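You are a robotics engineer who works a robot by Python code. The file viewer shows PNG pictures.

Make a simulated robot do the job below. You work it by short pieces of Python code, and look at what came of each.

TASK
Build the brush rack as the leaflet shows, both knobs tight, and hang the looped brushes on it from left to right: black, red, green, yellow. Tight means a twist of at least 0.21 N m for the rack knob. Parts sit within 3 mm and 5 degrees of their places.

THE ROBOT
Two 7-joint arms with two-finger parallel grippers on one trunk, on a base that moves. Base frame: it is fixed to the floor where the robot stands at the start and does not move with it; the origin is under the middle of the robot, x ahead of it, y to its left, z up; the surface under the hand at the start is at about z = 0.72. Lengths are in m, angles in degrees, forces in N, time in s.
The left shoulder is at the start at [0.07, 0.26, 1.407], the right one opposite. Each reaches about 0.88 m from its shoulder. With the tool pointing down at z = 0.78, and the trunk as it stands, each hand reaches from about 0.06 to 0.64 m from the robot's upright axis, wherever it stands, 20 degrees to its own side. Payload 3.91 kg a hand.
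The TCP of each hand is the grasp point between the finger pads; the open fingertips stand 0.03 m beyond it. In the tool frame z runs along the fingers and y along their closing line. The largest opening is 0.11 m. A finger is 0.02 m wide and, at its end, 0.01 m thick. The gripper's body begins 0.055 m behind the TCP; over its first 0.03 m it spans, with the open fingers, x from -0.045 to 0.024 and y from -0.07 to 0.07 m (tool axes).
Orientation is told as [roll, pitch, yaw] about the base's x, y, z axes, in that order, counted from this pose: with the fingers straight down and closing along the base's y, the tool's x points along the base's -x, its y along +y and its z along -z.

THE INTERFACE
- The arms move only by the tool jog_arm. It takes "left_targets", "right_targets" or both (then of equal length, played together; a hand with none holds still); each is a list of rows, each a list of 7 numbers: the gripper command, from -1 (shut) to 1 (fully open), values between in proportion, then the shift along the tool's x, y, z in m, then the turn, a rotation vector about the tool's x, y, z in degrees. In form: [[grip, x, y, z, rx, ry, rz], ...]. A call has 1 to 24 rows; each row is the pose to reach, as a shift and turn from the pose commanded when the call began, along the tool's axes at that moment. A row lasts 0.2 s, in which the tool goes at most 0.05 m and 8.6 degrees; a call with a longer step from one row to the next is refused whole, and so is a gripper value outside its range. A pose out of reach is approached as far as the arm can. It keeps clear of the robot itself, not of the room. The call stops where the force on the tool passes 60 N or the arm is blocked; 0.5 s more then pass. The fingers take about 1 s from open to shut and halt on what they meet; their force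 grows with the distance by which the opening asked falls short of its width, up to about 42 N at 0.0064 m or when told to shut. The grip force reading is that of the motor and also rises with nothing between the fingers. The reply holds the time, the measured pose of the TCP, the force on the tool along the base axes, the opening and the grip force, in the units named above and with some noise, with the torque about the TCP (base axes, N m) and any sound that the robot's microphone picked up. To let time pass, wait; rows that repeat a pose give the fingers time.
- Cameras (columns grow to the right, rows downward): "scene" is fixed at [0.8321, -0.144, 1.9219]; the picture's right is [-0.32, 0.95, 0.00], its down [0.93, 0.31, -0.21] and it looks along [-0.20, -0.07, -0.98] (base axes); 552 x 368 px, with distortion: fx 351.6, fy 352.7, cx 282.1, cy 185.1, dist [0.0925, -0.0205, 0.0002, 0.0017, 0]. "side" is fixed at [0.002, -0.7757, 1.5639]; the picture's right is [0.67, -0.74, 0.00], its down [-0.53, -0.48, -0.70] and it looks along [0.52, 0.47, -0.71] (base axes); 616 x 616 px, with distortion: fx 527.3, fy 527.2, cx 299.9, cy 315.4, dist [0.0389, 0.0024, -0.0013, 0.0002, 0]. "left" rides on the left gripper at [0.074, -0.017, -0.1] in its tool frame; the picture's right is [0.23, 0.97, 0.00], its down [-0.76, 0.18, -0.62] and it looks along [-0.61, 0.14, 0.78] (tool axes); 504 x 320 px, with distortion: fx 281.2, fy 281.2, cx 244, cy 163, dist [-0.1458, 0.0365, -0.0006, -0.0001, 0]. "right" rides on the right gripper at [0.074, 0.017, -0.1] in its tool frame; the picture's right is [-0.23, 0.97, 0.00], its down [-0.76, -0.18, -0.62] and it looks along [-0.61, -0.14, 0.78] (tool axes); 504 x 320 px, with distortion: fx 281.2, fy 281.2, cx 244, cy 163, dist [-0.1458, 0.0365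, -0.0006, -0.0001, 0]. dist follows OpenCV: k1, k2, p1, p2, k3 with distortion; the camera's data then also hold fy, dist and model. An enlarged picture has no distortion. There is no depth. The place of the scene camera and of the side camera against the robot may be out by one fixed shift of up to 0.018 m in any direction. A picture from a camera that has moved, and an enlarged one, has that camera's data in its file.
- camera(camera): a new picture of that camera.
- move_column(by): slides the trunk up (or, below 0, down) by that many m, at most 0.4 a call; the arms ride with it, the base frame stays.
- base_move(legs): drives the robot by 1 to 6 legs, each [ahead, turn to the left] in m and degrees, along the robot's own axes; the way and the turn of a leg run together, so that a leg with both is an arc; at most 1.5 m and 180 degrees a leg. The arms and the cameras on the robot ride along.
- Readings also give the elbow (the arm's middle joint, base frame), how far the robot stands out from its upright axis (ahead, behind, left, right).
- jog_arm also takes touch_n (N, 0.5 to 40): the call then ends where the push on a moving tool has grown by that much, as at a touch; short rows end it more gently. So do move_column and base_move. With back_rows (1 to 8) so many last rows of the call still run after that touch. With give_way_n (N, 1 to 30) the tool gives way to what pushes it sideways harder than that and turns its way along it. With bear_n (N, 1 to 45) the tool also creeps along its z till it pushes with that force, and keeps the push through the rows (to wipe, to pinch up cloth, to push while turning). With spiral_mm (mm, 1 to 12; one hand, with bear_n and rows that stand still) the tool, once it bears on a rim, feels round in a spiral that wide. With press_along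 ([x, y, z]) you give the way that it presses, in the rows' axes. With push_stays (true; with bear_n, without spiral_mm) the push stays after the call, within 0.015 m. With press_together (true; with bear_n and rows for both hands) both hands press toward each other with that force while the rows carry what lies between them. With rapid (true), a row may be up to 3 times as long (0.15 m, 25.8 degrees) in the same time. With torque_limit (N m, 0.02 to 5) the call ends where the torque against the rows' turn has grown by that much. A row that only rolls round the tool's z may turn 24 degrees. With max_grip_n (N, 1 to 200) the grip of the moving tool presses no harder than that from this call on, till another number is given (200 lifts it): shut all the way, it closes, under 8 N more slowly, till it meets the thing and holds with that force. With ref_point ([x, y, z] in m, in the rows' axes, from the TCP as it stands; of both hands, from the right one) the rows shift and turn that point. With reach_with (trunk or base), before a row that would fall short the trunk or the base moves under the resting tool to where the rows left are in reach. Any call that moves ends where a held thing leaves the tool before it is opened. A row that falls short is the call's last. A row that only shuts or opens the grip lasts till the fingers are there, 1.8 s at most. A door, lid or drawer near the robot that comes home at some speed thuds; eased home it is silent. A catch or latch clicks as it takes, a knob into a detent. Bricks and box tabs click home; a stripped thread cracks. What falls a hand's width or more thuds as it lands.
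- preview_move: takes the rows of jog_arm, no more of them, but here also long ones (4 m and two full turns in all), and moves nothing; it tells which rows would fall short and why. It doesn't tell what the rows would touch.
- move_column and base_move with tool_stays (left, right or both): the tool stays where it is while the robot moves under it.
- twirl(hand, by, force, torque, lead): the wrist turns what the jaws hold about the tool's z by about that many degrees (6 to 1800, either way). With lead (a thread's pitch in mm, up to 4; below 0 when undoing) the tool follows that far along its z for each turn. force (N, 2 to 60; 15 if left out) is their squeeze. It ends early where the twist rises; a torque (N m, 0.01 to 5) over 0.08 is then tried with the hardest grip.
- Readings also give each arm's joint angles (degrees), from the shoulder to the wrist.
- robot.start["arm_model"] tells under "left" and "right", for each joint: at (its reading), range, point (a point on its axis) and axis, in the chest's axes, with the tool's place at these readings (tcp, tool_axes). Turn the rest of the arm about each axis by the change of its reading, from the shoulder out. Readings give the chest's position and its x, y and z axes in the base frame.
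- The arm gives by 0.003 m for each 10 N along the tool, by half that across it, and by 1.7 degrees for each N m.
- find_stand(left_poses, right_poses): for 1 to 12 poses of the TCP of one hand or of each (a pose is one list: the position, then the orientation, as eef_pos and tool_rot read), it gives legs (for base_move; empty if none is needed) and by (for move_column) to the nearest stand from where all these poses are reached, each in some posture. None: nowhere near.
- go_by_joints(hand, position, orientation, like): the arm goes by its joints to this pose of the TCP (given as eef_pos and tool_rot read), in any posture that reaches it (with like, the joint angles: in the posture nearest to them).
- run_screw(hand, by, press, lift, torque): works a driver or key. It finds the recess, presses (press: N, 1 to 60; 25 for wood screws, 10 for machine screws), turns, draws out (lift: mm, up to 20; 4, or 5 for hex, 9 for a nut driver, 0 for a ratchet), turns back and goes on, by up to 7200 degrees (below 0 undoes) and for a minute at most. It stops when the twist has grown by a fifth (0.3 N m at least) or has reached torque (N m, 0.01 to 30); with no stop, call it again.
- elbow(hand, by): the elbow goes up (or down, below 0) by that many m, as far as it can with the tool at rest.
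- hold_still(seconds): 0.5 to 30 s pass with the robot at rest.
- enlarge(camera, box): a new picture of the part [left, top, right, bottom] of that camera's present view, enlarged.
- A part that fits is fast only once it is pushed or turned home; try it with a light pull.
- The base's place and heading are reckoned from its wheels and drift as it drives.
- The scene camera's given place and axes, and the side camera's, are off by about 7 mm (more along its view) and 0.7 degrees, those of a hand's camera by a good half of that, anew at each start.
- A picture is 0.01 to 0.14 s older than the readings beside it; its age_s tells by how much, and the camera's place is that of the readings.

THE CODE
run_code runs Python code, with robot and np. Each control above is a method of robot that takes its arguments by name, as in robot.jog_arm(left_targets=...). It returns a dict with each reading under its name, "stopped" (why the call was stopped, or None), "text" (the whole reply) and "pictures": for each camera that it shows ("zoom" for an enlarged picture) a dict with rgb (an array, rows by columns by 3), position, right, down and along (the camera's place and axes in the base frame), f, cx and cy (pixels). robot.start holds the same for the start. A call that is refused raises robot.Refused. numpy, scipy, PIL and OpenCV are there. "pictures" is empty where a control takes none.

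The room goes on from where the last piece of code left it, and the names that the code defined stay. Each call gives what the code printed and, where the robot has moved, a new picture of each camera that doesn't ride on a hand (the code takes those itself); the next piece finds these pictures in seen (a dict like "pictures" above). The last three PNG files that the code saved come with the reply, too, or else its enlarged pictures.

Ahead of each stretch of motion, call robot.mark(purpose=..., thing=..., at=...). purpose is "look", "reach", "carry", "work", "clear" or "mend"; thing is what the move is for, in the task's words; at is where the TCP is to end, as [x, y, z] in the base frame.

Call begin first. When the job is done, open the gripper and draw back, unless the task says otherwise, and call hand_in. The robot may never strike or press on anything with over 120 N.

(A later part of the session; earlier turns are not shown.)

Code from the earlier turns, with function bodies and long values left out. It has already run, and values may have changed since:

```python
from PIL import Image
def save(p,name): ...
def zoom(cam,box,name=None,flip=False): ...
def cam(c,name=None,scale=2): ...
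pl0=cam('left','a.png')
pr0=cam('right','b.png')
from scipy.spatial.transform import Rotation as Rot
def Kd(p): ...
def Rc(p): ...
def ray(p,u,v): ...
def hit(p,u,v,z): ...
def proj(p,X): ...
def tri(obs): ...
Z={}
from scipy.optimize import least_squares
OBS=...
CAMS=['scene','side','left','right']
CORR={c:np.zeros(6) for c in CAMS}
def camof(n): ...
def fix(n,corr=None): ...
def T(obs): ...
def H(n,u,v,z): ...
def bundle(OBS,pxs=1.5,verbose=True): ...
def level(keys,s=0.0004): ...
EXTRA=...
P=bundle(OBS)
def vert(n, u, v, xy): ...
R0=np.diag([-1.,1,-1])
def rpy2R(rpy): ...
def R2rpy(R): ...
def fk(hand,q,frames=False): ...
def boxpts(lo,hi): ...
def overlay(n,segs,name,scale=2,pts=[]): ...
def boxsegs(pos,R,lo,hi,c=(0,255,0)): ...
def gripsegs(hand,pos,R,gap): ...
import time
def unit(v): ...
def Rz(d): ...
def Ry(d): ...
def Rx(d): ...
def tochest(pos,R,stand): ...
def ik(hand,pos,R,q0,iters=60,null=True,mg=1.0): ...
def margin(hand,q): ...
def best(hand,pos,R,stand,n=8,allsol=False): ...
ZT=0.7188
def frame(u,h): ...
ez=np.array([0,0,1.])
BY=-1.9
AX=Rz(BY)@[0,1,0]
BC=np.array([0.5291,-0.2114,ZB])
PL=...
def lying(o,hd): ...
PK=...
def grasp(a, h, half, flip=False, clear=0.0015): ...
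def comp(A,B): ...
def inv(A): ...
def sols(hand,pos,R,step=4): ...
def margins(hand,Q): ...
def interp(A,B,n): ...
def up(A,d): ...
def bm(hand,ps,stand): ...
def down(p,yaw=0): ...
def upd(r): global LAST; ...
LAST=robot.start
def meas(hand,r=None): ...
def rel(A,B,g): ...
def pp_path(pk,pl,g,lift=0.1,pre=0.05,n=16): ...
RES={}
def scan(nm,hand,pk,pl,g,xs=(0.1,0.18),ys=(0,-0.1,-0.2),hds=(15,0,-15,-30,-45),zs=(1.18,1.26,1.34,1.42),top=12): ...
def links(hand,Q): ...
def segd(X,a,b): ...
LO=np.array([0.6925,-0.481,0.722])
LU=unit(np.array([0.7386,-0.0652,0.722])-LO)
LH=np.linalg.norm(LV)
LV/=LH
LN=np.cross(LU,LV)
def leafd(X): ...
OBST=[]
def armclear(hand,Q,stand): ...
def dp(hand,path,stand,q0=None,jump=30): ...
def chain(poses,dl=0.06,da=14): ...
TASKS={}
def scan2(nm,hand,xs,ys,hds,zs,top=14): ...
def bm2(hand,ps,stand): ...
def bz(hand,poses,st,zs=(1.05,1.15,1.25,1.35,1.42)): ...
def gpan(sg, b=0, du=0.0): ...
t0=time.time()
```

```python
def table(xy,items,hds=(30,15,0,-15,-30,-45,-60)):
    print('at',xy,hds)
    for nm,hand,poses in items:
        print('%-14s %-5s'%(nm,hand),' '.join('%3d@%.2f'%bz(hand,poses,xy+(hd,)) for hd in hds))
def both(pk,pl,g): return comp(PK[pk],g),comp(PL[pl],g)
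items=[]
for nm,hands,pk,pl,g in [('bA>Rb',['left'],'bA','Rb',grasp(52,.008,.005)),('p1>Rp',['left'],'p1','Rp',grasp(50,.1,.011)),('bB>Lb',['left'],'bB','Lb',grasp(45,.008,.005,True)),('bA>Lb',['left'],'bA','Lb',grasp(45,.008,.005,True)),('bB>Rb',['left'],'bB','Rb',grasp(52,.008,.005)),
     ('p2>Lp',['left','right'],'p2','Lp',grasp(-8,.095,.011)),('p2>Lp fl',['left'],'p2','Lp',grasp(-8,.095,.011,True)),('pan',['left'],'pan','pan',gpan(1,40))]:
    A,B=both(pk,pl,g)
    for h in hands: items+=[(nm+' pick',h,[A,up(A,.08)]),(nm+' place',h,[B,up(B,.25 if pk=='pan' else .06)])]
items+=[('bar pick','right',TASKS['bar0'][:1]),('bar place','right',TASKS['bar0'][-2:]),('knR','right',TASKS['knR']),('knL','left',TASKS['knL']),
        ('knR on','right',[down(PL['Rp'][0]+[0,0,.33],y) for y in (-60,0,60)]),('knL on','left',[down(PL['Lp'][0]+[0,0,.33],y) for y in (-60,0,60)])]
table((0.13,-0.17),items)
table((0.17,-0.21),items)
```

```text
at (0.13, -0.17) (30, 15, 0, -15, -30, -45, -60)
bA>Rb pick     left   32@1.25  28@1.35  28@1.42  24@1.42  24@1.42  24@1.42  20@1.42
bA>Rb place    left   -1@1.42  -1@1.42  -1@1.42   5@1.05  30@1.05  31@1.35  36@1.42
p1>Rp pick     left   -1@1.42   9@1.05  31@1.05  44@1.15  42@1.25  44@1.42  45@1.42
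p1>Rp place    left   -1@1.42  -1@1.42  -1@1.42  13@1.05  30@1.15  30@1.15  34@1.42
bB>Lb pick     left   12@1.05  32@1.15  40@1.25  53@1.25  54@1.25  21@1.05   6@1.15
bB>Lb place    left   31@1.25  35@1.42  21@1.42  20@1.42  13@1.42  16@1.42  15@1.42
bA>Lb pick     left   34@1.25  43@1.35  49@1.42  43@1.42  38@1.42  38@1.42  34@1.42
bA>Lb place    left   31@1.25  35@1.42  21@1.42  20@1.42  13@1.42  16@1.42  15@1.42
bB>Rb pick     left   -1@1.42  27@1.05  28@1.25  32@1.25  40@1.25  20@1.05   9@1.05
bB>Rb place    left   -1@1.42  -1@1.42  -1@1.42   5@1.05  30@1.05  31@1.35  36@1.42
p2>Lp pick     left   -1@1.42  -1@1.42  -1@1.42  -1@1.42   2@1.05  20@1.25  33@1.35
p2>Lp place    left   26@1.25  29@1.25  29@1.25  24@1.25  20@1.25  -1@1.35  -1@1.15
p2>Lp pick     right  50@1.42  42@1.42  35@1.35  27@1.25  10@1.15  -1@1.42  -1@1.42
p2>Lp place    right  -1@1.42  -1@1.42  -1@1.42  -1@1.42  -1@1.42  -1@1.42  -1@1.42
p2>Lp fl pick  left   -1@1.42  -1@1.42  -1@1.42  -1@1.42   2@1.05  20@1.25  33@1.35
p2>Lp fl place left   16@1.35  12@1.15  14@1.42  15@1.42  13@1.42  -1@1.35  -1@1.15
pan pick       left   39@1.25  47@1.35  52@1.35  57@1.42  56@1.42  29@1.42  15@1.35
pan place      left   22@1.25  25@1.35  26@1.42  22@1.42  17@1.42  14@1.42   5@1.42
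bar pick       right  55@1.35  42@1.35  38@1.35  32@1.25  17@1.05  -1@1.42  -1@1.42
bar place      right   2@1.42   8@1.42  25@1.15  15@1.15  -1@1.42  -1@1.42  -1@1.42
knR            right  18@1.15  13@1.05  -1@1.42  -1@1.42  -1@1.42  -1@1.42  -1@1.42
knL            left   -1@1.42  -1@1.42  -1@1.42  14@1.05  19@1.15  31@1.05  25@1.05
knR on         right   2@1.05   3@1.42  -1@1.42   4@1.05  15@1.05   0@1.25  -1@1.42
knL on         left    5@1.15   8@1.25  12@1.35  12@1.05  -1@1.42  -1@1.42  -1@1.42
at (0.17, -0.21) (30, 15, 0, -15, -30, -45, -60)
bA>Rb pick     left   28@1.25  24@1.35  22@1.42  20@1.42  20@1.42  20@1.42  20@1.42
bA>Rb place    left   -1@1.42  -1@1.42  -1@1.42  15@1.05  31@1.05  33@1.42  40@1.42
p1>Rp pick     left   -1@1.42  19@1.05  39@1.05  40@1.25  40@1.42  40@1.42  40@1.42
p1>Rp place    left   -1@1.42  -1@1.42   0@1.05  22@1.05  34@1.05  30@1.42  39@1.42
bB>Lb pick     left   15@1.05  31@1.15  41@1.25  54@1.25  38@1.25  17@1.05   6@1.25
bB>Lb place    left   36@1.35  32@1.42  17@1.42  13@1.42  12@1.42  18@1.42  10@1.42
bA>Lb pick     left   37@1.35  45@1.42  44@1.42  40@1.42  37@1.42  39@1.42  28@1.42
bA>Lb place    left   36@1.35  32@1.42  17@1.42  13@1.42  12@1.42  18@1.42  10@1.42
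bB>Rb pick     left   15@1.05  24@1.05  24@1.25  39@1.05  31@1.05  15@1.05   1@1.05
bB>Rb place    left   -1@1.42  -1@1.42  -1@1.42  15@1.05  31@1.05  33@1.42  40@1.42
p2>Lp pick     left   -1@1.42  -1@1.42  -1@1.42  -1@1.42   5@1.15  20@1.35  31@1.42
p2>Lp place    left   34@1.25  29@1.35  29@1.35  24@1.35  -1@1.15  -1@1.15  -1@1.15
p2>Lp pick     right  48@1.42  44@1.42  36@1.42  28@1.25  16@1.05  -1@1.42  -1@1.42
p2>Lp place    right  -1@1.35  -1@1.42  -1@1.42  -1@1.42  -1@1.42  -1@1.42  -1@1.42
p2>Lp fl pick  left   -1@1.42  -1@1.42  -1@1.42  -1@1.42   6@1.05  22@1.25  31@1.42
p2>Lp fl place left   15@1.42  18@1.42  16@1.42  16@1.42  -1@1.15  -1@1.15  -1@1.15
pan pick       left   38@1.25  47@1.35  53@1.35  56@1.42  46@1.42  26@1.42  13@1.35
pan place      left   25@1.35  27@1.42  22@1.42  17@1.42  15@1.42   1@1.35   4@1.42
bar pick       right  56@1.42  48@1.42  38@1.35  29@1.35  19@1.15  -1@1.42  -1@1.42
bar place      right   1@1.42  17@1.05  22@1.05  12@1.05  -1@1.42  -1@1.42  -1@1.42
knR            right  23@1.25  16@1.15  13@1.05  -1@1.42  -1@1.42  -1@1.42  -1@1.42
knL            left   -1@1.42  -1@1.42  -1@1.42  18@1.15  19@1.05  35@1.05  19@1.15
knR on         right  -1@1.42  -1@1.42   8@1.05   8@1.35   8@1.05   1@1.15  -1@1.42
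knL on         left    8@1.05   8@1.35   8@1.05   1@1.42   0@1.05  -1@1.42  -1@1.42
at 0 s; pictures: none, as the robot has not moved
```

```python
OBST[:]=[(PL['Lp'][0],PL['Lp'][0]+[0,0,.29],0.016)]
t0=time.time()
for a in (45,52):
    TASKS['bA>Rb']=pp_path('bA','Rb',grasp(a,.008,.005),n=12,lift=.1,pre=.07)
    TASKS['p1>Rp']=pp_path('p1','Rp',grasp(a,.1,.011),n=12,lift=.1,pre=.1)
    print(a)
    for nm in ('bA>Rb','p1>Rp'): scan2(nm,'left',xs=(0.08,0.13,0.18),ys=(-0.14,-0.2,-0.26),hds=(-30,-40,-50,-60),zs=(1.26,1.34,1.42),top=16)
print(time.time()-t0)
print(np.round(RES['bA>Rbleft'][0][2]));print(np.round(RES['p1>Rpleft'][0][2]))
```

```text
45
bA>Rb left 
p1>Rp left 31:(0.08,-0.14,-60,1.42) 31:(0.18,-0.14,-50,1.42) 30:(0.13,-0.14,-50,1.42) 30:(0.18,-0.14,-40,1.42) 30:(0.18,-0.2,-40,1.42) 29:(0.08,-0.2,-60,1.42) 29:(0.13,-0.14,-60,1.42) 29:(0.13,-0.2,-50,1.42) 28:(0.08,-0.14,-50,1.42) 28:(0.08,-0.2,-50,1.42) 28:(0.13,-0.14,-40,1.34) 28:(0.13,-0.2,-40,1.42) 28:(0.18,-0.26,-30,1.42) 27:(0.08,-0.26,-60,1.42) 27:(0.13,-0.26,-40,1.42) 26:(0.08,-0.26,-50,1.42)
52
bA>Rb left 
p1>Rp left 30:(0.18,-0.14,-40,1.42) 29:(0.13,-0.14,-50,1.42) 28:(0.13,-0.14,-40,1.34) 28:(0.13,-0.2,-40,1.42) 28:(0.18,-0.14,-50,1.42) 28:(0.18,-0.2,-40,1.42) 27:(0.18,-0.2,-30,1.42) 26:(0.08,-0.14,-40,1.34) 26:(0.08,-0.14,-50,1.34) 26:(0.13,-0.14,-30,1.26) 26:(0.13,-0.14,-60,1.42) 26:(0.13,-0.2,-30,1.34) 26:(0.13,-0.2,-50,1.42) 26:(0.13,-0.26,-40,1.42) 26:(0.18,-0.26,-30,1.42) 25:(0.08,-0.2,-40,1.34)
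10.740830659866333
Traceback (most recent call last):
  File "code30", line 10, in <module>
    print(np.round(RES['bA>Rbleft'][0][2]));print(np.round(RES['p1>Rpleft'][0][2]))
          ~~~~~~~~^^^^^^^^^^^^^^^^^^^^^^^^
TypeError: loop of ufunc does not support argument 0 of type NoneType which has no callable rint method
at 0 s; pictures: none, as the robot has not moved
```

```python
OBST[:]=[]
t0=time.time()
L=[robot.camera(camera='left') for i in range(10)]
print(time.time()-t0,L[0].keys(),L[-1]['text'])
print(np.array([l['pictures']['left']['position'] for l in L]))
print(np.array([l['pictures']['left']['along'] for l in L]).std(0))
Z['l0_f1']=zoom('left',[95,65,179,118],'a.png')
Z['l0_f2']=zoom('left',[315,115,399,168],'b.png')
```

```text
2.458035945892334 dict_keys(['stopped', 'text', 'taken', 'pictures']) taken
[[0.5554 0.1513 1.1127]
 [0.5554 0.1513 1.1127]
 [0.5554 0.1513 1.1127]
 [0.5554 0.1513 1.1127]
 [0.5554 0.1513 1.1127]
 [0.5554 0.1513 1.1127]
 [0.5554 0.1513 1.1127]
 [0.5554 0.1513 1.1127]
 [0.5554 0.1513 1.1127]
 [0.5554 0.1513 1.1127]]
[0. 0. 0.]
at 0 s; pictures: a.png, b.png
```

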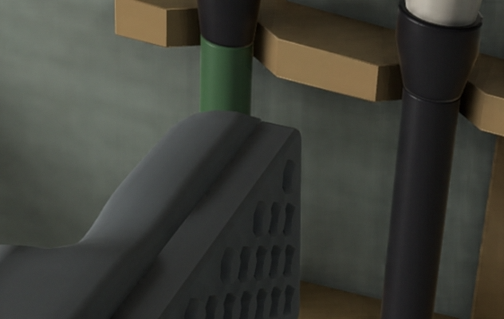

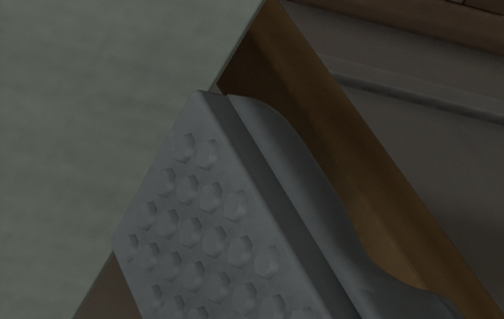

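```python
Z['r0_f1']=zoom('right',[95,115,179,168],'a.png')
Z['r0_f2']=zoom('right',[315,70,399,123],'b.png')
def mount(hand,r,p):
    A=meas(hand,r); return A[1].T@(np.array(p['position'])-A[0]),A[1].T@Rc(p)
for h,p in (('left',pl0),('right',pr0)): print(h,*mount(h,robot.start,p),sep='\n')
A=meas('left',robot.start)
for n,u,v,yy in [('l0_f1',299,129,-.055),('l0_f2',197,90,.055),('l0_f2',111,250,.055)]:
    o,w=ray(fix(n),u,v); o=A[1].T@(o-A[0]); w=A[1].T@w; print(o+w*(0.03-o[2])/w[2])
```

```text
left
[ 0.0737 -0.0179 -0.0998]
[[ 0.2258 -0.7606 -0.6087]
 [ 0.9742  0.1763  0.1411]
 [ 0.     -0.6248  0.7808]]
right
[ 0.0732  0.0168 -0.1016]
[[-0.2276 -0.7606 -0.608 ]
 [ 0.9738 -0.1783 -0.1414]
 [-0.0009 -0.6243  0.7812]]
[ 0.0088 -0.0549  0.03  ]
[0.0087 0.0559 0.03  ]
[-0.0114  0.0561  0.03  ]
at 0 s; pictures: a.png, b.png
```

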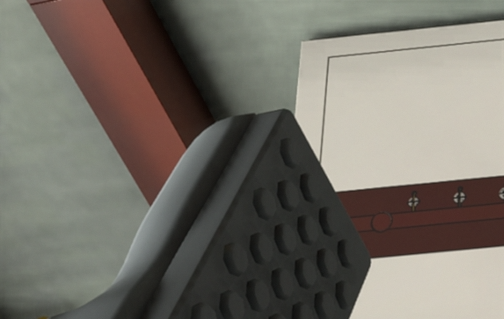

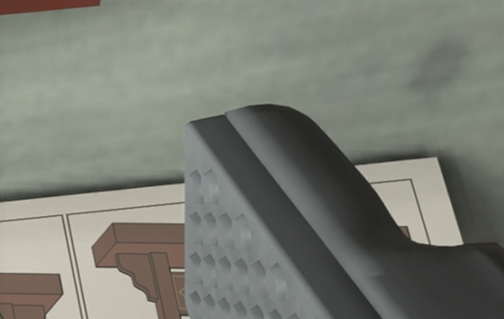

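```python
def mountR(hand):
    s=1 if hand=='right' else -1; ph=np.radians(13.12)*s; tl=np.radians(38.65)
    er=np.array([np.cos(ph),np.sin(ph),0]); al=-er*np.sin(tl)+ez*np.cos(tl); rt=np.array([-np.sin(ph),np.cos(ph),0])
    return np.array([rt,np.cross(al,rt),al]).T
MOUNT={h:(np.array([0.0737,0.0172*(1 if h=='right' else -1),-0.1003]),mountR(h)) for h in ('left','right')}
def tcp_of(hand,p): return comp((np.array(p['position'],float),Rc(p)),inv(MOUNT[hand]))
MLOG={'left':[],'right':[]}
STANDS={0:np.zeros(3)}; SID=0
def odo(sid=None,stands=None):
    d=(stands or STANDS)[SID if sid is None else sid]; R=Rz(np.degrees(d[2])); c=np.array([0.53,-0.21,0])
    return c-R@c+[d[0],d[1],0],R       # world <- readings
NOW={}
def refresh():
    for h in ('left','right'):
        p=robot.camera(camera=h)['pictures'][h]; NOW[h]=tcp_of(h,p); NOW[h+'_pic']=p
def W(hand): return comp(odo(),NOW[hand])
refresh()
for n,p in Z.items(): p['sid']=0; p['hands']={h:NOW[h] for h in ('left','right')}
def shot(n,box=None,name=None,scale=1):
    c=camof(n)
    p=robot.enlarge(camera=c,box=[int(round(b)) for b in box])['pictures']['zoom'] if box is not None else robot.camera(camera=c)['pictures'][c]
    p=dict(p); p['sid']=SID; p['hands']={h:NOW[h] for h in ('left','right')}; Z[n]=p
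    if name:
        im=Image.fromarray(p['rgb'])
        if scale!=1: im=im.resize((im.width*scale,im.height*scale),Image.LANCZOS)
        im.save(name)
    return p
def fix(n,corr=None):
    p=Z[n]; cm=camof(n); c=(corr or CORR)[cm]; A=(np.array(p['position'],float),Rc(p))
    if cm in ('left','right'): A=comp(odo(p['sid']),A)
    A=comp(A,(c[:3],Rot.from_rotvec(c[3:]).as_matrix())); q=dict(p); q['position']=A[0]; q['right'],q['down'],q['along']=A[1].T
    return q
SIZE={'scene':(552,368),'side':(616,616),'left':(504,320),'right':(504,320)}
def aim(n,X,mag=6,name=None,scale=1):
    c=camof(n); shot(n); u,v=proj(fix(n),X)[0]; w,h=SIZE[c]; bw,bh=w/mag,h/mag
    u=np.clip(u,bw/2,w-bw/2); v=np.clip(v,bh/2,h-bh/2)
    return shot(n,[u-bw/2,v-bh/2,u+bw/2,v+bh/2],name,scale)
TOBS=[]  # (picture,u,v,hand,point in tool frame)
TOBS+=[('l0_f1',299,129,'left',(.01,-.055,.03)),('l0_f2',197,90,'left',(.01,.055,.03)),('l0_f2',111,250,'left',(-.01,.055,.03)),
       ('r0_f1',290,109,'right',(.01,-.055,.03)),('r0_f1',372,261,'right',(-.01,-.055,.03)),('r0_f2',185,123,'right',(.01,.055,.03)),
       ('sd_grip',169,484.5,'right',(.01,.055,.03)),('sd_grip',200,466,'right',(-.01,.055,.03))]
def bundle(pxs=1.5,verbose=True):
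    names=list(OBS); X0=np.array([P[k] if k in P else T(OBS[k])[0] for k in names]); sids=[s for s in STANDS if s!=0]
    rec=[]
    for i,k in enumerate(names):
        for n,u,v in OBS[k]: rec.append((n,u,v,i,np.zeros(3)))
    for n,u,v,h,pt in TOBS:
        A=Z[n]['hands'][h]; rec.append((n,u,v,-1,A[0]+A[1]@np.array(pt)))
    O=np.array([Z[r[0]]['position'] for r in rec],float); RR=np.array([Rc(Z[r[0]]) for r in rec]); F=np.array([Z[r[0]]['f'] for r in rec])
    wc=np.array([RR[i].T@ray(Z[r[0]],r[1],r[2])[1] for i,r in enumerate(rec)]); XY=wc[:,:2]/wc[:,2:]
    CI=np.array([CAMS.index(camof(r[0])) for r in rec]); SI=np.array([([0]+sids).index(Z[r[0]]['sid']) for r in rec]); PI=np.array([r[3] for r in rec]); XT=np.array([r[4] for r in rec])
    ns=len(sids); Rf=[Rc(robot.start['pictures'][c]) for c in CAMS[:2]]
    def res(x,raw=False):
        C=x[:24].reshape(4,6); Sh=x[24:27]; ST=np.vstack([np.zeros(3),x[27:27+3*ns].reshape(-1,3)]); X=x[27+3*ns:].reshape(-1,3)
        od=[odo(0,{0:d}) for d in ST]; To=np.array([o[0] for o in od])[SI]; Ro=np.array([o[1] for o in od])[SI]
        Xw=np.where((PI>=0)[:,None],X[PI],To+np.einsum('nij,nj->ni',Ro,XT))
        Xc=np.where((CI>=2)[:,None],np.einsum('nji,nj->ni',Ro,Xw-To),Xw)
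        Y=np.einsum('nji,nj->ni',Rot.from_rotvec(C[:,3:]).as_matrix()[CI],np.einsum('nji,nj->ni',RR,Xc-O)-C[CI,:3])
        e=Y[:,:2]/Y[:,2:]-XY
        if raw: return e*Y[:,2:]
        sig=np.hypot(pxs/F,np.where(PI>=0,0.00025,0.0004)/np.abs(Y[:,2])); out=[(e/sig[:,None]).ravel()]
        for ci in range(4):
            if ci<2: out+=[(C[ci,:3]-Rf[ci].T@Sh)/[.004,.004,.007],C[ci,3:]/np.radians(.45)]
            else: out+=[C[ci,:3]/[.0022,.0022,.004],C[ci,3:]/np.radians(.25)]
        out+=[Sh/.008,(ST[1:]/[.03,.03,.05]).ravel()]
        Pn=dict(zip(names,X))
        for fn in EXTRA: out.append(np.atleast_1d(fn(Pn)))
        return np.concatenate(out)
    x0=np.r_[np.concatenate([CORR[c] for c in CAMS]),np.zeros(3),np.ravel([STANDS[s] for s in sids]),X0.ravel()]
    s=least_squares(res,x0,loss='soft_l1',f_scale=2,x_scale=0.001,max_nfev=40)
    for i,c in enumerate(CAMS): CORR[c]=s.x[6*i:6*i+6]
    for i,k in enumerate(sids): STANDS[k]=s.x[27+3*i:30+3*i]
    P.update(zip(names,s.x[27+3*ns:].reshape(-1,3)))
    if verbose:
        for c in CAMS: print(c,np.round(CORR[c][:3]*1000,1),np.round(np.degrees(CORR[c][3:]),2))
        print('stands',{k:(np.round(v[:2]*1000,1),round(np.degrees(v[2]),2)) for k,v in STANDS.items()},'cost %.1f'%s.cost)
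        E=res(s.x,True)*1000
        print('large:',[(r[0],names[r[3]] if r[3]>=0 else 'pad',np.round(e,1).tolist()) for r,e in zip(rec,E) if np.linalg.norm(e)>0.8])
OBS.pop('BLF'); OBS['BLF']=[('sd_baseL',295,64),('sc_baseL',271,326)]
bundle(); print({k:P[k] for k in ('BLN','BRF','mRp_FL','mLp_FL','p2_ten_L','red_tip')})
# ---- paths
from scipy.ndimage import uniform_filter1d
def gv(gap): return float(np.clip(2*gap/0.11-1,-1,1))
def smooth(A,g0,wps,blend=2.5):
    """wps: (pose, grip, m per row, deg per row); gives per-row poses and grips"""
    ts=[0.];ps=[A];gs=[g0]
    for w in wps:
        B,g=w[0],w[1]; v=w[2] if len(w)>2 else 0.04; om=w[3] if len(w)>3 else 7.5
        a=np.degrees(Rot.from_matrix(ps[-1][1].T@B[1]).magnitude())
        ts.append(ts[-1]+max(np.linalg.norm(B[0]-ps[-1][0])/v,a/om,0.05)); ps.append(B); gs.append(g)
    n=int(np.ceil(ts[-1]+blend-0.3)); ts=np.array(ts)*(n-blend)/ts[-1] if n>blend else np.array(ts)
    if ts[-1]+blend<n-1e-6 or n<=blend: n=int(np.ceil(ts[-1]+blend))
    k=20; t=np.arange(-int(blend*k),int((n+blend)*k))/k-blend/2; tc=np.clip(t,0,ts[-1])
    from scipy.spatial.transform import Slerp
    pos=np.array([np.interp(tc,ts,[p[0][i] for p in ps]) for i in range(3)]).T
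    q=Slerp(ts,Rot.from_matrix([p[1] for p in ps]))(tc).as_quat()
    for i in range(1,len(q)):
        if q[i]@q[i-1]<0: q[i]*=-1
    m=max(1,int(blend*k)-1); pos=uniform_filter1d(pos,m,axis=0,mode='nearest'); q=uniform_filter1d(q,m,axis=0,mode='nearest'); gg=np.interp(tc,ts,gs)
    idx=[int(blend*k)+i*k for i in range(1,n+1)]
    out=[((pos[i],Rot.from_quat(q[i]).as_matrix()),float(gg[i])) for i in idx]; out[-1]=(ps[-1],gs[-1]); return out
# ---- clearance
def grid(lo,hi,st=0.008):
    ax=[np.linspace(a,b,max(2,int(np.ceil((b-a)/st))+1)) for a,b in zip(lo,hi)]; Gd=np.stack(np.meshgrid(*ax,indexing='ij'),-1).reshape(-1,3)
    return Gd[(np.isclose(Gd,lo)|np.isclose(Gd,hi)).any(1)]
def handpts(hand,gap):
    s=1 if hand=='right' else -1; d={}
    d['finger']=np.vstack([grid(np.array([-.01,gap/2,.003]),np.array([.01,gap/2+.01,.03]),.004)*[1,k,1] for k in (1,-1)]+[grid(np.array([-.011,gap/2,-.055]),np.array([.011,gap/2+.015,.003]),.006)*[1,k,1] for k in (1,-1)])
    d['body']=np.vstack([grid(np.array([-.023,-.057,-.1]),np.array([.023,.057,-.055])),grid(np.array([-.046,-.016,-.1]),np.array([-.02,.016,-.06]))])
    c=grid(np.array([-.015,-.015,-.028]),np.array([.015,.015,.002]),.006); d['cam']=c@MOUNT[hand][1].T+MOUNT[hand][0]
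    th=np.linspace(0,2*np.pi,24,endpoint=False); d['wrist']=np.vstack([np.c_[r*np.cos(th),r*np.sin(th),z+0*th] for z,r in [(-.115,.043),(-.13,.045),(-.15,.05),(-.17,.06),(-.19,.062),(-.21,.06),(-.23,.045)]])
    return d
def boxd(X,B):
    (o,R),lo,hi=B; Y=(X-o)@R; c=(np.array(lo)+hi)/2; q=np.abs(Y-c)-(np.array(hi)-c)
    return np.linalg.norm(np.maximum(q,0),axis=1)+np.minimum(q.max(1),0)
SHAPE={'post':[([-.011,-.011,0],[.011,.011,.26]),([-.0068,-.0068,-.027],[.0068,.0068,0]),([-.005,-.005,.26],[.005,.005,.293])],
       'br':[([-.022,-.005,0],[.022,.005,.024]),([-.022,-.005,.024],[.006,.005,.052]),([-.022,-.005,.052],[-.009,.005,.077]),([-.012,-.005,-.016],[.012,.005,0])],
       'pan':[([-.129,-.003,-.035],[.129,.003,.035])],'bar':[([-.18,-.011,0],[.18,.011,.023]),([-.096,.011,.009],[.096,.043,.016])],
       'knob':[([-.015,-.015,0],[.015,.015,.031])]}
I3=np.eye(3)
ENV={'table':[((np.array([0.67,-0.215,ZT]),Rz(-1.7)),[-.305,-.605,-.04],[.305,.605,0])],'base':[((BC,Rz(BY)),[-.05,-.205,-.034],[.05,.205,0])],
     'leaflet':[((LO,np.array([LU,LV,LN]).T),[-.002,0,-.003],[.42,LH,.003])],'wall':[((np.array([1.0,-0.2,1]),Rz(-1.7)),[0,-2,-1],[.1,2,1])],
     'brushes':[((np.array([0.78,0.1,ZT]),Rz(-2.5)),[-.13,-.1,0],[.135,.1,.03])]}
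def put(name,shape,pose): ENV[name]=[(pose,lo,hi) for lo,hi in SHAPE[shape]]
PK['bar']=(np.array([0.6764,-0.649,ZT]),frame(Rz(-1.93)@[1,0,0],ez)); PL['bar']=(BC+[0,0,.26],frame(AX,ez))
for k,sh in (('p1','post'),('p2','post'),('bA','br'),('bB','br'),('pan','pan'),('bar','bar')): put(k,sh,PK[k])
put('knR','knob',(np.array([.8995,-.637,ZT]),I3)); put('knL','knob',(np.array([.899,.303,ZT]),I3))
def clearance(hand,path,held=None,skip=(),lim=0.025,gap=None):
    out={}
    for i,(A,g) in enumerate(path):
        d=handpts(hand,gap if gap is not None else (g+1)/2*0.11)
        if held is not None:
            Hh=inv(held[1]); d['held']=np.vstack([grid(np.array(lo),np.array(hi),.006) for lo,hi in SHAPE[held[0]]])@Hh[1].T+Hh[0]
        for part,pts in d.items():
            X=pts@A[1].T+A[0]
            for nm,Bs in ENV.items():
                if nm in skip: continue
                m=min(boxd(X,B).min() for B in Bs)
                if m<lim and m<out.get((part,nm),(9,))[0]: out[(part,nm)]=(m,i)
    return ' '.join('%s-%s %.1fmm@%d;'%(k[0],k[1],v[0]*1000,v[1]) for k,v in out.items()) or 'clear'
gA=grasp(48,.005,.005,clear=.001)
print('pick',clearance('left',[(comp(PK['bA'],gA),gv(.062))]))
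print('place',clearance('left',[(comp(PL['Rb'],gA),gv(.056))],skip=('bA',)))
```

```text
scene [ 6.   2.2 -0.7] [ 0.07  0.25 -0.05]
side [-4.3 -6.7  2.4] [-0.48  0.05  0.47]
left [-1.7 -1.2  0.2] [ 0.01  0.01 -0.15]
right [ 0.4 -3.2 -0.4] [-0.15 -0.06 -0.01]
stands {0: (array([0., 0.]), np.float64(0.0))} cost 14.1
large: [('sc_baseL', 'mLp_NL', [-0.3, 0.8]), ('sc_post1', 'p1_sh_N', [-0.8, 0.1]), ('l0_a', 'yellow_tip', [-0.2, 0.8]), ('sc_brush', 'red_tip', [-0.9, -0.2]), ('sc_brush', 'brL_tipF', [-0.9, 0.0]), ('l0_a', 'brL_tipF', [0.8, -0.5]), ('sc_brush', 'brL_shF', [0.8, 0.7]), ('l0_a', 'brL_shF', [-0.4, -0.8]), ('r0_b', 'leaf_L', [-0.8, -0.1]), ('sc_baseL', 'BLF', [1.9, -0.4])]
{'BLN': array([ 0.4851, -0.0052,  0.7536]), 'BRF': array([ 0.5706, -0.4166,  0.7536]), 'mRp_FL': array([ 0.5312, -0.3388,  0.7537]), 'mLp_FL': array([ 0.5399, -0.069 ,  0.7537]), 'p2_ten_L': array([ 0.5962, -0.5234,  0.7375]), 'red_tip': array([0.6632, 0.1807, 0.7405])}
pick finger-table 1.0mm@0; finger-base 15.4mm@0; finger-bA 9.0mm@0; body-base 18.1mm@0;
place finger-base 2.1mm@0;
at 0 s; pictures: none, as the robot has not moved
```

```python
def stand_now():
    x,y,hd=LAST['robot x, y, heading']; return (x,y,hd,LAST['chest position'][2])
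def asif(pose,stand,now=None):
    now=now or stand_now(); A=(np.array([stand[0],stand[1],stand[3]]),Rz(stand[2])); B=(np.array([now[0],now[1],now[3]]),Rz(now[2]))
    return comp(B,comp(inv(A),pose))
def prev(left=None,right=None):
    kw={}; n=max(len(left or []),len(right or []))
    for h,ps in (('left',left),('right',right)):
        if ps: kw[h+'_targets']=[rel(NOW[h],p,0.) for p in ps+[ps[-1]]*(n-len(ps))]
    return robot.preview_move(**kw)['text']
SB=(0.129,-0.184,-55,1.406)
parkR=(np.array([0.40,-0.36,0.90]),Ry(-35)@R0)
print('park',prev(right=[parkR]))
for a in (42,48,55):
  for SBt in [SB,(0.129,-0.184,-45,1.406),(0.09,-0.2,-60,1.406)]:
    g=grasp(a,.005,.005,clear=.001); A,B=both('bA','Rb',g)
    mid=[comp(p,g) for p in interp(up(PK['bA'],.1),up(PL['Rb'],.07),4)]
    ps=[up(A,.1),A,up(A,.1)]+mid+[B]
    print(a,SBt,dp('left',chain(ps),SBt)[0],prev(left=[NOW['left']]+[asif(p,SBt) for p in ps],right=[parkR]))
```

```text
park every row is in reach
42 (0.129, -0.184, -55, 1.406) 15.7 left hand would fall short: row 2, 3, 4, 5, 6, 7, 8, 9 (row 2: the arm would meet the robot's body; short by 0.44 m and 119.0 degrees; another posture of the arm reaches the last pose; with reach_with the robot looks for a place from which the rows are in reach)
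42 (0.129, -0.184, -45, 1.406) 3.3 left hand would fall short: row 2, 3, 4, 5, 6, 7, 8, 9 (row 2: the arm would meet the robot's body; short by 0.395 m and 110.0 degrees; another posture of the arm reaches the last pose; with reach_with the robot looks for a place from which the rows are in reach)
42 (0.09, -0.2, -60, 1.406) 19.7 left hand would fall short: row 2, 3, 4, 5, 6, 7, 8, 9 (row 2: the arm would meet the robot's body; short by 0.462 m and 122.0 degrees; another posture of the arm reaches the last pose; with reach_with the robot looks for a place from which the rows are in reach)
48 (0.129, -0.184, -55, 1.406) 15.7 left hand would fall short: row 2, 3, 4, 5, 6, 7, 8, 9 (row 2: the arm would meet the robot's body; short by 0.452 m and 123.0 degrees; another posture of the arm reaches the last pose; with reach_with the robot looks for a place from which the rows are in reach)
48 (0.129, -0.184, -45, 1.406) 16.4 left hand would fall short: row 2, 3, 4, 5, 6, 8, 9 (row 2: the arm would meet the robot's body; short by 0.41 m and 115.0 degrees; another posture of the arm reaches the last pose; with reach_with the robot looks for a place from which the rows are in reach)
48 (0.09, -0.2, -60, 1.406) 19.8 left hand would fall short: row 2, 3, 4, 5, 6, 7, 8, 9 (row 2: the arm would meet the robot's body; short by 0.473 m and 125.0 degrees; another posture of the arm reaches the last pose; with reach_with the robot looks for a place from which the rows are in reach)
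55 (0.129, -0.184, -55, 1.406) 18.4 left hand would fall short: row 2, 3, 4, 5, 6, 7, 8, 9 (row 2: the arm would meet the robot's body; short by 0.469 m and 126.0 degrees; another posture of the arm reaches the last pose; with reach_with the robot looks for a place from which the rows are in reach)
55 (0.129, -0.184, -45, 1.406) 19.7 left hand would fall short: row 2, 3, 4, 5, 6, 7, 8 (row 2: joint 6 at its end (1 is at the shoulder); short by 0.413 m and 115.0 degrees; another posture of the arm reaches the last pose; with reach_with the robot looks for a place from which the rows are in reach)
55 (0.09, -0.2, -60, 1.406) 22.4 left hand would fall short: row 2, 3, 4, 5, 6, 7, 8, 9 (row 2: the arm would meet the robot's body; short by 0.489 m and 129.0 degrees; another posture of the arm reaches the last pose; with reach_with the robot looks for a place from which the rows are in reach)
at 0 s; pictures: scene, side
```

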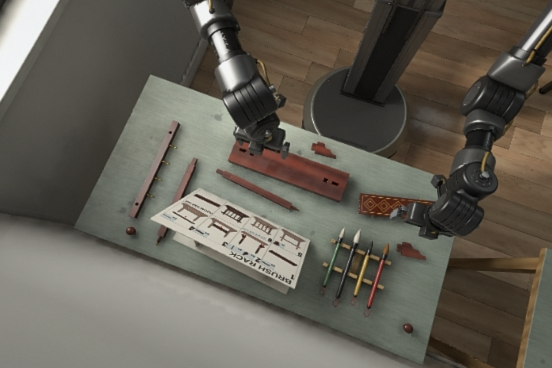

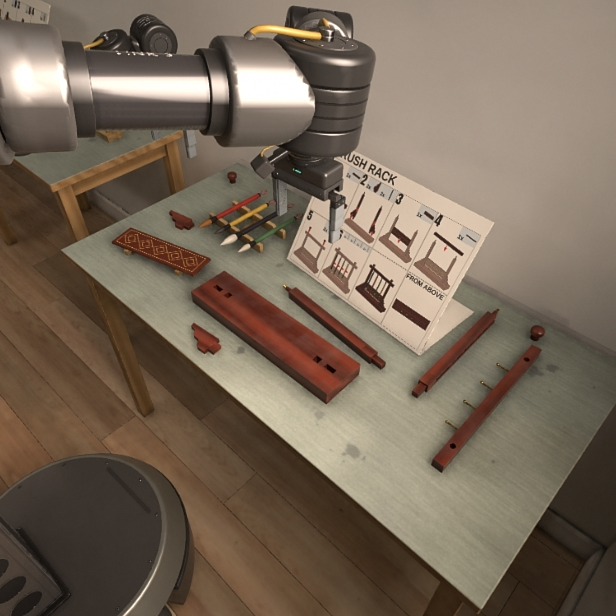

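```python
def toworld(hand,q,stand):
    p,R=fk(hand,q); A=Rz(stand[2]); return A@p+[stand[0],stand[1],stand[3]],A@R
def qnow(hand): return np.array(LAST[hand+'_joint angles'],float)
for a in (48,55):
  for SBt in [SB,(0.129,-0.184,-48,1.406),(0.09,-0.2,-60,1.406)]:
    g=grasp(a,.005,.005,clear=.001); A,B=both('bA','Rb',g)
    mid=[comp(p,g) for p in interp(up(PK['bA'],.1),up(PL['Rb'],.07),4)]
    ps=[up(A,.1),A,up(A,.1)]+mid+[B]
    v,QQ=dp('left',chain(ps),SBt); q0=qnow('left')
    via=[toworld('left',q0+(QQ[0]-q0)*k/6,stand_now()) for k in range(1,6)]
    print(a,SBt,v,np.round(QQ[0]),prev(left=[NOW['left']]+via+[asif(p,SBt) for p in ps],right=[parkR]))
```

```text
48 (0.129, -0.184, -55, 1.406) 15.7 [ -14.   55.  -98.  107.   59.   -7. -156.] left hand would fall short: row 7, 8, 9, 10, 11, 12, 13, 14 (row 7: the arm would meet the robot's body; short by 0.055 m and 113.0 degrees; another posture of the arm reaches the last pose; with reach_with the robot looks for a place from which the rows are in reach)
48 (0.129, -0.184, -48, 1.406) 15.7 [  -3.   56. -104.  109.   54.  -10. -156.] left hand would fall short: row 6, 7, 8, 9, 10, 11, 12, 13, 14 (row 6: the arm would meet the robot's body; short by 0.061 m and 133.0 degrees; another posture of the arm reaches the last pose; with reach_with the robot looks for a place from which the rows are in reach)
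48 (0.09, -0.2, -60, 1.406) 19.8 [ -32.   57.  -76.  104.   53.    1. -152.] left hand would fall short: row 7, 10, 11 (row 7: the arm would meet the robot's body; short by 0.077 m and 166.0 degrees; another posture of the arm reaches the last pose; with reach_with the robot looks for a place from which the rows are in reach)
55 (0.129, -0.184, -55, 1.406) 18.4 [ -14.   53. -101.  100.   65.    2. -152.] left hand would fall short: row 7, 8, 9, 10, 11 (row 7: the arm would meet the robot's body; short by 0.08 m and 157.0 degrees; another posture of the arm reaches the last pose; with reach_with the robot looks for a place from which the rows are in reach)
55 (0.129, -0.184, -48, 1.406) 19.7 [  -1.   54. -112.  102.   62.   -1. -152.] left hand would fall short: row 6, 7, 8, 9, 10, 11, 12, 13 (row 6: the arm would meet the robot's body; short by 0.068 m and 145.0 degrees; another posture of the arm reaches the last pose; with reach_with the robot looks for a place from which the rows are in reach)
55 (0.09, -0.2, -60, 1.406) 22.4 [ -30.   55.  -80.   97.   60.   10. -148.] left hand would fall short: row 10, 11 (row 10: the arm would meet the robot's body; short by 0.047 m and 23.0 degrees; another posture of the arm reaches the last pose; with reach_with the robot looks for a place from which the rows are in reach)
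at 0 s; pictures: scene, side
```

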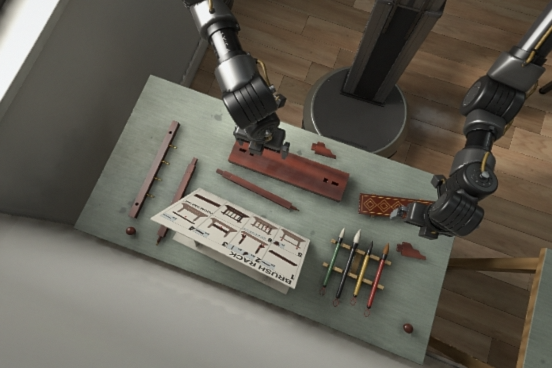

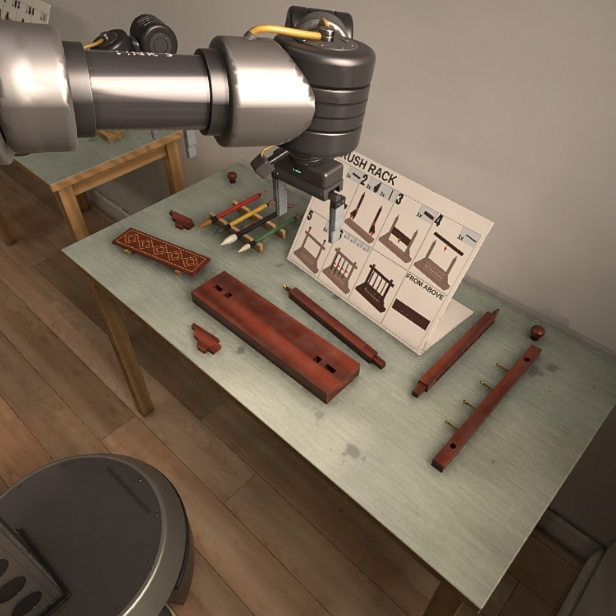

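```python
def rows_of(A,path):
    out=[];last=np.zeros(3)
    for B,g in path:
        r=rel(A,B,g); v=np.array(r[4:]); n=np.linalg.norm(v)
        if n>1e-6:
            alt=v*(n-360)/n
            if np.linalg.norm(alt-last)<np.linalg.norm(v-last): v=alt
        last=v; out.append(r[:4]+[float(x) for x in v])
    return out
def prev(left=None,right=None):
    kw={}; n=max(len(left or []),len(right or []))
    for h,ps in (('left',left),('right',right)):
        if ps: kw[h+'_targets']=rows_of(NOW[h],[(p,0.) for p in ps+[ps[-1]]*(n-len(ps))])
    return robot.preview_move(**kw)['text'].replace('; with reach_with the robot looks for a place from which the rows are in reach','')
for a in (48,55):
  for SBt in [SB,(0.129,-0.184,-48,1.406),(0.09,-0.2,-60,1.406),(0.06,-0.2,-55,1.406)]:
    g=grasp(a,.005,.005,clear=.001); A,B=both('bA','Rb',g)
    mid=[comp(p,g) for p in interp(up(PK['bA'],.1),up(PL['Rb'],.07),4)]
    ps=[up(A,.1),A,up(A,.1)]+mid+[B]
    v,QQ=dp('left',chain(ps),SBt); q0=qnow('left')
    via=[toworld('left',q0+(QQ[0]-q0)*k/8,stand_now()) for k in range(1,8)]
    print(a,SBt,v,np.round(QQ[0]),prev(left=[NOW['left']]+via+[asif(p,SBt) for p in ps],right=[parkR]))
print(np.round(rows_of(NOW['left'],[(p,0) for p in via+[asif(p,SBt) for p in ps]]),2))
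```

```text
48 (0.129, -0.184, -55, 1.406) 15.7 [ -14.   55.  -98.  107.   59.   -7. -156.] every row is in reach
48 (0.129, -0.184, -48, 1.406) 15.7 [  -3.   56. -104.  109.   54.  -10. -156.] every row is in reach
48 (0.09, -0.2, -60, 1.406) 19.8 [ -32.   57.  -76.  104.   53.    1. -152.] every row is in reach
48 (0.06, -0.2, -55, 1.406) 23.2 [ -20.   63.  -83.  105.   49.   -1. -148.] every row is in reach
55 (0.129, -0.184, -55, 1.406) 18.4 [ -14.   53. -101.  100.   65.    2. -152.] every row is in reach
55 (0.129, -0.184, -48, 1.406) 19.7 [  -1.   54. -112.  102.   62.   -1. -152.] every row is in reach
55 (0.09, -0.2, -60, 1.406) 22.4 [ -30.   55.  -80.   97.   60.   10. -148.] every row is in reach
55 (0.06, -0.2, -55, 1.406) 25.5 [ -17.   60.  -91.   97.   58.    7. -144.] every row is in reach
[[  0.    -0.     0.05   0.05  -8.17  -9.9   17.05]
 [  0.     0.01   0.09   0.1  -19.51 -16.73  38.22]
 [  0.     0.04   0.12   0.15 -32.11 -20.32  62.43]
 [  0.     0.1    0.14   0.18 -44.66 -21.4   88.49]
 [  0.     0.17   0.15   0.21 -56.59 -21.24 115.07]
 [  0.     0.27   0.15   0.22 -68.18 -21.34 140.73]
 [  0.     0.38   0.16   0.21 -80.52 -22.97 163.87]
 [  0.     0.5    0.18   0.17 -95.29 -26.74 182.73]
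 [  0.     0.5    0.18   0.27 -95.29 -26.74 182.73]
 [  0.     0.5    0.18   0.17 -95.29 -26.74 182.73]
 [  0.     0.43   0.16   0.16 -53.18 -26.65 178.25]
 [  0.     0.35   0.15   0.15 -17.09 -25.11 164.97]
 [  0.     0.28   0.13   0.15  13.29 -22.57 145.66]
 [  0.     0.2    0.13   0.15  38.42 -19.31 122.13]
 [  0.     0.2    0.13   0.22  38.42 -19.31 122.13]]
at 0 s; pictures: scene, side
```

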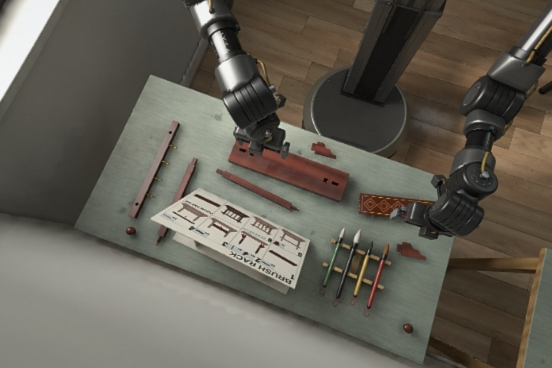

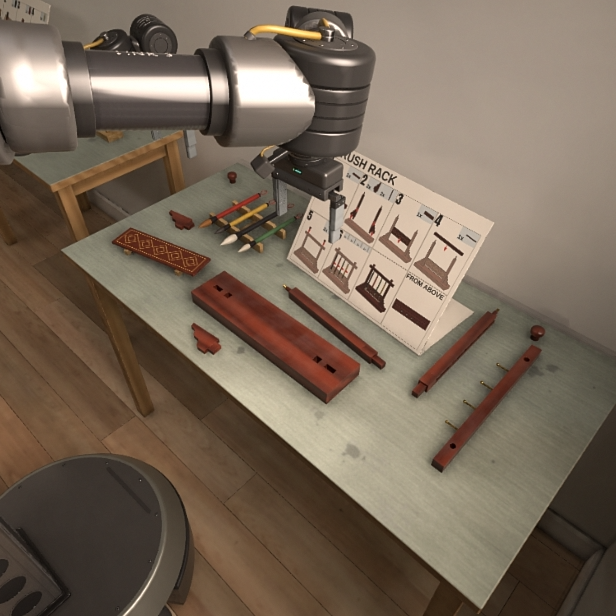

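```python
SB=(0.115,-0.184,-58,1.406)
g=grasp(50,.005,.005,clear=.001); A,B=both('bA','Rb',g)
mid=[comp(p,g) for p in interp(up(PK['bA'],.1),up(PL['Rb'],.07),2)]
g2=grasp(48,.098,.011,clear=.003); A2,B2=both('p1','Rp',g2)
mid2=[comp(p,g2) for p in interp(up(PK['p1'],.1),up(PL['Rp'],.12),2)]
def back(A,d): return A[0]-A[1][:,2]*d,A[1]
ps=[up(A,.1),A,up(A,.1)]+mid+[B,back(B,.07),up(A2,.1),A2,up(A2,.1)]+mid2+[B2]
v,QQ=dp('left',chain(ps),SB); q0=qnow('left'); print(v,np.round(QQ[::4]))
via=[toworld('left',q0+(QQ[0]-q0)*k/6,stand_now()) for k in range(1,6)]
print(prev(left=via+[asif(p,SB) for p in ps],right=[parkR]))
print('p1 pick',clearance('left',[(A2,gv(.04))]))
put('bA','br',PL['Rb']); print('p1 place',clearance('left',[(B2,gv(.034))],skip=('p1',))); put('bA','br',PK['bA'])
# right arm park and view of the side camera
print(np.round(dp('right',chain([NOW['right'],parkR]),stand_now(),q0=qnow('right'))[1]))
print(asif(parkR,stand_now(),SB)[0], [np.round(p[0],3) for p in via], asif(up(A,.1),SB)[0])
```

```text
Traceback (most recent call last):
  File "code37", line 9, in <module>
    v,QQ=dp('left',chain(ps),SB); q0=qnow('left'); print(v,np.round(QQ[::4]))
                                                                    ~~^^^^^
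TypeError: 'NoneType' object is not subscriptable
at 0 s; pictures: none, as the robot has not moved
```

```python
print([bm2('left',p,SB) for p in ps],[bm('left',p,SB) for p in ps],OBST)
print([bm2('left',p,SB) for p in chain(ps)])
for k in range(3,len(ps)+1): print(k,dp('left',chain(ps[:k]),SB)[0],end='; ')
```

```text
[18, 28, 18, 24, 37, 36, 35, 44, 48, 44, 23, 32, 37] [18, 28, 18, 24, 37, 36, 35, 44, 48, 44, 23, 32, 37] []
[18, 24, 28, 24, 18, 24, 26, 23, 22, 24, 29, 36, 39, 38, 37, 37, 36, 36, 35, 36, 39, 42, 45, 48, 46, 46, 46, 44, 47, 48, 47, 44, 41, 35, 29, 25, 23, 25, 29, 31, 33, 32, 32, 37]
3 18.8; 4 -1; 5 -1; 6 -1; 7 -1; 8 -1; 9 -1; 10 -1; 11 -1; 12 -1; 13 -1;
at 0 s; pictures: none, as the robot has not moved
```

```python
mid=[comp(p,g) for p in interp(up(PK['bA'],.1),up(PL['Rb'],.07),3)]
mid2=[comp(p,g2) for p in interp(up(PK['p1'],.1),up(PL['Rp'],.12),3)]
ps=[up(A,.1),A,up(A,.1)]+mid+[B,back(B,.07),up(A2,.1),A2,up(A2,.1)]+mid2+[B2]
v,QQ=dp('left',chain(ps,.03,6),SB); q0=qnow('left'); print(v); print(np.round(QQ[::6]))
via=[toworld('left',q0+(QQ[0]-q0)*k/6,stand_now()) for k in range(1,6)]
print(prev(left=via+[asif(p,SB) for p in ps],right=[parkR]))
print('p1 pick',clearance('left',[(A2,gv(.04))]))
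put('bA','br',PL['Rb']); print('p1 place',clearance('left',[(B2,gv(.034))],skip=('p1',))); put('bA','br',PK['bA'])
print(dp('right',chain([NOW['right'],parkR],.03,6),stand_now(),q0=qnow('right')))
print(asif(parkR,stand_now(),SB)[0], [np.round(p[0],3) for p in via], asif(up(A,.1),SB)[0])
```

```text
18.2
[[ -15.   55. -100.  104.   65.   -4. -152.]
 [ -13.   49. -101.   91.   64.   -2. -144.]
 [  -8.   59.  -92.  118.   47.  -27. -136.]
 [  33.   60. -105.  121.   -9.  -42.  -60.]
 [  57.   50. -111.  103.  -37.   -7.  -12.]
 [  56.   36. -107.   67.  -48.   28.   -4.]
 [  61.   37. -115.   65.  -44.   33.   -8.]
 [  60.   49. -112.   86.  -35.    4.  -32.]
 [  55.   58. -115.   98.  -12.  -14.  -68.]
 [  27.   65.  -93.   97.    9.   -7. -116.]
 [  23.   50. -102.   67.   28.   10. -120.]
 [  44.   66. -118.  103.   20.  -11. -112.]
 [  65.   66. -123.  119.  -15.  -25.  -64.]
 [  74.   59. -115.  119.  -43.   -7.  -16.]
 [  72.   55. -107.  104.  -53.   21.    8.]]
every row is in reach
p1 pick finger-table 3.0mm@0; finger-base 23.1mm@0; finger-p1 9.0mm@0; body-base 18.3mm@0; body-p1 14.5mm@0;
p1 place finger-bA 13.8mm@0;
(22.2, array([[  91.2385,   30.094 , -113.4001,   83.5741,  -67.4806,    3.6694,  144.    ],
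       [  91.5632,   33.6784, -117.3138,   91.8959,  -61.4767,   -2.7346,  148.    ],
       [  86.9126,   38.5254, -112.7654,   97.8683,  -61.6919,  -12.2004,  148.    ],
       [  84.0341,   42.2492, -112.8135,  103.2855,  -58.4648,  -20.1804,  148.    ],
       [  84.5262,   44.3636, -119.6617,  108.0449,  -50.4708,  -26.9699,  148.    ],
       [  80.0869,   48.1487, -119.0625,  111.3722,  -45.6144,  -35.0634,  144.    ],
       [  72.3194,   52.8879, -114.5978,  113.717 ,  -39.7224,  -42.8253,  136.    ],
       [  64.2064,   57.1965, -111.8663,  115.2181,  -27.9273,  -48.7825,  124.    ],
       [  56.0481,   60.4736, -111.6355,  115.6559,   -9.4525,  -51.9603,  108.    ],
       [  39.2826,   62.9794, -101.0252,  114.764 ,    8.9263,  -51.5003,   88.    ]]))
[ 0.0207 -0.7151  0.9   ] [array([0.627, 0.216, 0.949]), array([0.594, 0.243, 0.89 ]), array([0.521, 0.252, 0.837]), array([0.404, 0.256, 0.8  ]), array([0.254, 0.269, 0.798])] [0.0992 0.2991 0.8467]
at 0 s; pictures: scene, side
```

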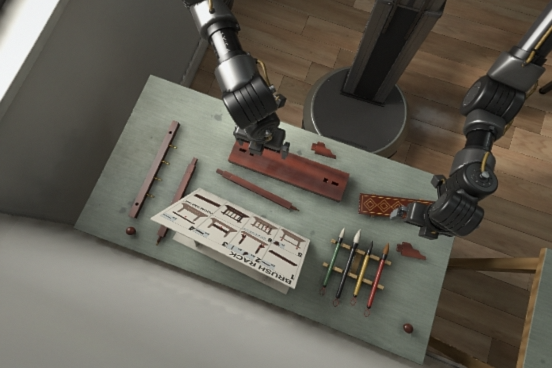

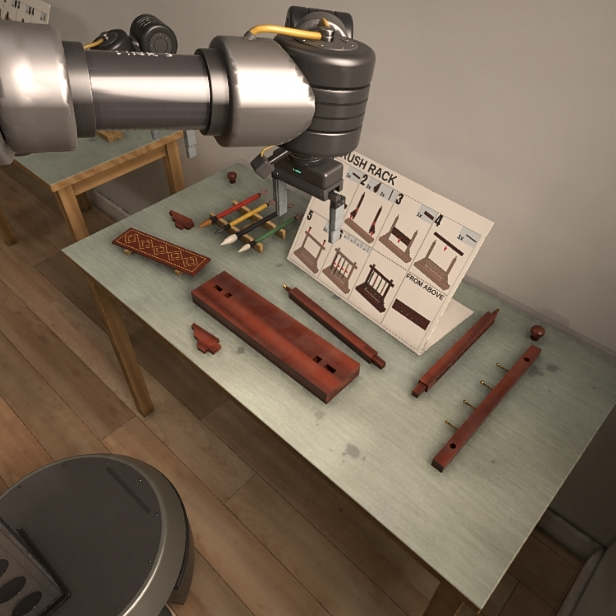

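```python
print('right wall foot',H('sc_full',205,48,0),H('sc_full',186,84,0))
GR={'left':1.,'right':1.}; QLOG=[]
def brief(r,hands=('left','right')):
    s='t=%s stopped=%s'%(r.get('clock'),r.get('stopped'))
    for h in hands:
        s+='\n %s pos %s rot %s F %s T %s gap %s gf %s q %s'%(h,np.round(W(h)[0],4).tolist(),np.round(R2rpy(W(h)[1]),1).tolist(),r[h+'_contact_force'],r[h+'_wrist_torque'],r[h+'_finger_gap'],r[h+'_grasp_force'],r[h+'_joint angles'])
    known=set(robot.start.keys())|{'text','pictures'}
    ex={k:v for k,v in r.items() if k not in known and not k.endswith('pictures')}
    print(s,'\n stand',r['robot x, y, heading'],r['chest position'][2],ex if ex else '')
def after(r,hands=('left','right')):
    upd(r); refresh()
    for h in ('left','right'): MLOG[h].append(inv(NOW[h])[0]+inv(NOW[h])[1]@np.array(r[h+'_eef_pos']))
    QLOG.append(r); brief(r,hands); return r
def plan(hand,wps,blend=2.5): return smooth(W(hand),GR[hand],wps,blend)
def torows(hand,path): return rows_of(W(hand),path)
def check(hand,path,**kw):
    rows=torows(hand,path); a=np.array(rows); d=np.diff(np.vstack([np.zeros(7),a]),axis=0)
    print(len(rows),'rows, max step %.3f m %.1f deg (rv %.1f)'%(np.linalg.norm(d[:,1:4],axis=1).max(),max(np.degrees(Rot.from_matrix(p[0][1].T@q[0][1]).magnitude()) for p,q in zip([(W(hand),0)]+path,path)),np.linalg.norm(d[:,4:],axis=1).max()))
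    k=int(np.ceil(len(rows)/24)); sub=rows[::-1][::k][::-1]
    t=robot.preview_move(**{hand+'_targets':sub})['text']; print(' preview:',t); print(' clearance:',clearance(hand,path,**kw)); return t.startswith('every')
def run(hand,path,**kw):
    r=robot.jog_arm(**{hand+'_targets':torows(hand,path)},**kw); GR[hand]=path[-1][1]; return after(r,(hand,))
g=grasp(50,.005,.005,clear=.001); A,B=both('bA','Rb',g)
q1=QQ[0]; q0=qnow('left')
vias=[toworld('left',q0+(q1-q0)*k/8,stand_now()) for k in range(1,8)]
vias=[(np.r_[p[0][:2],1.013-0.016*(k+1)],p[1]) for k,p in enumerate(vias)]
path=plan('left',[(p,0.7,0.04,7.5) for p in vias[:4]])
ok=check('left',path)
print(prev(left=vias+[asif(p,SB) for p in [back(A,.07),A]]))
```

```text
right wall foot [-0.2022 -0.9615  0.    ] [ 0.0496 -0.9852  0.    ]
17 rows, max step 0.015 m 7.2 deg (rv 7.3)
 preview: every row is in reach
 clearance: clear
left hand would fall short: row 5 (row 5: joint 3 at its end (1 is at the shoulder); short by 0.016 m and 5.0 degrees; another posture of the arm reaches the last pose)
at 0 s; pictures: scene, side
```

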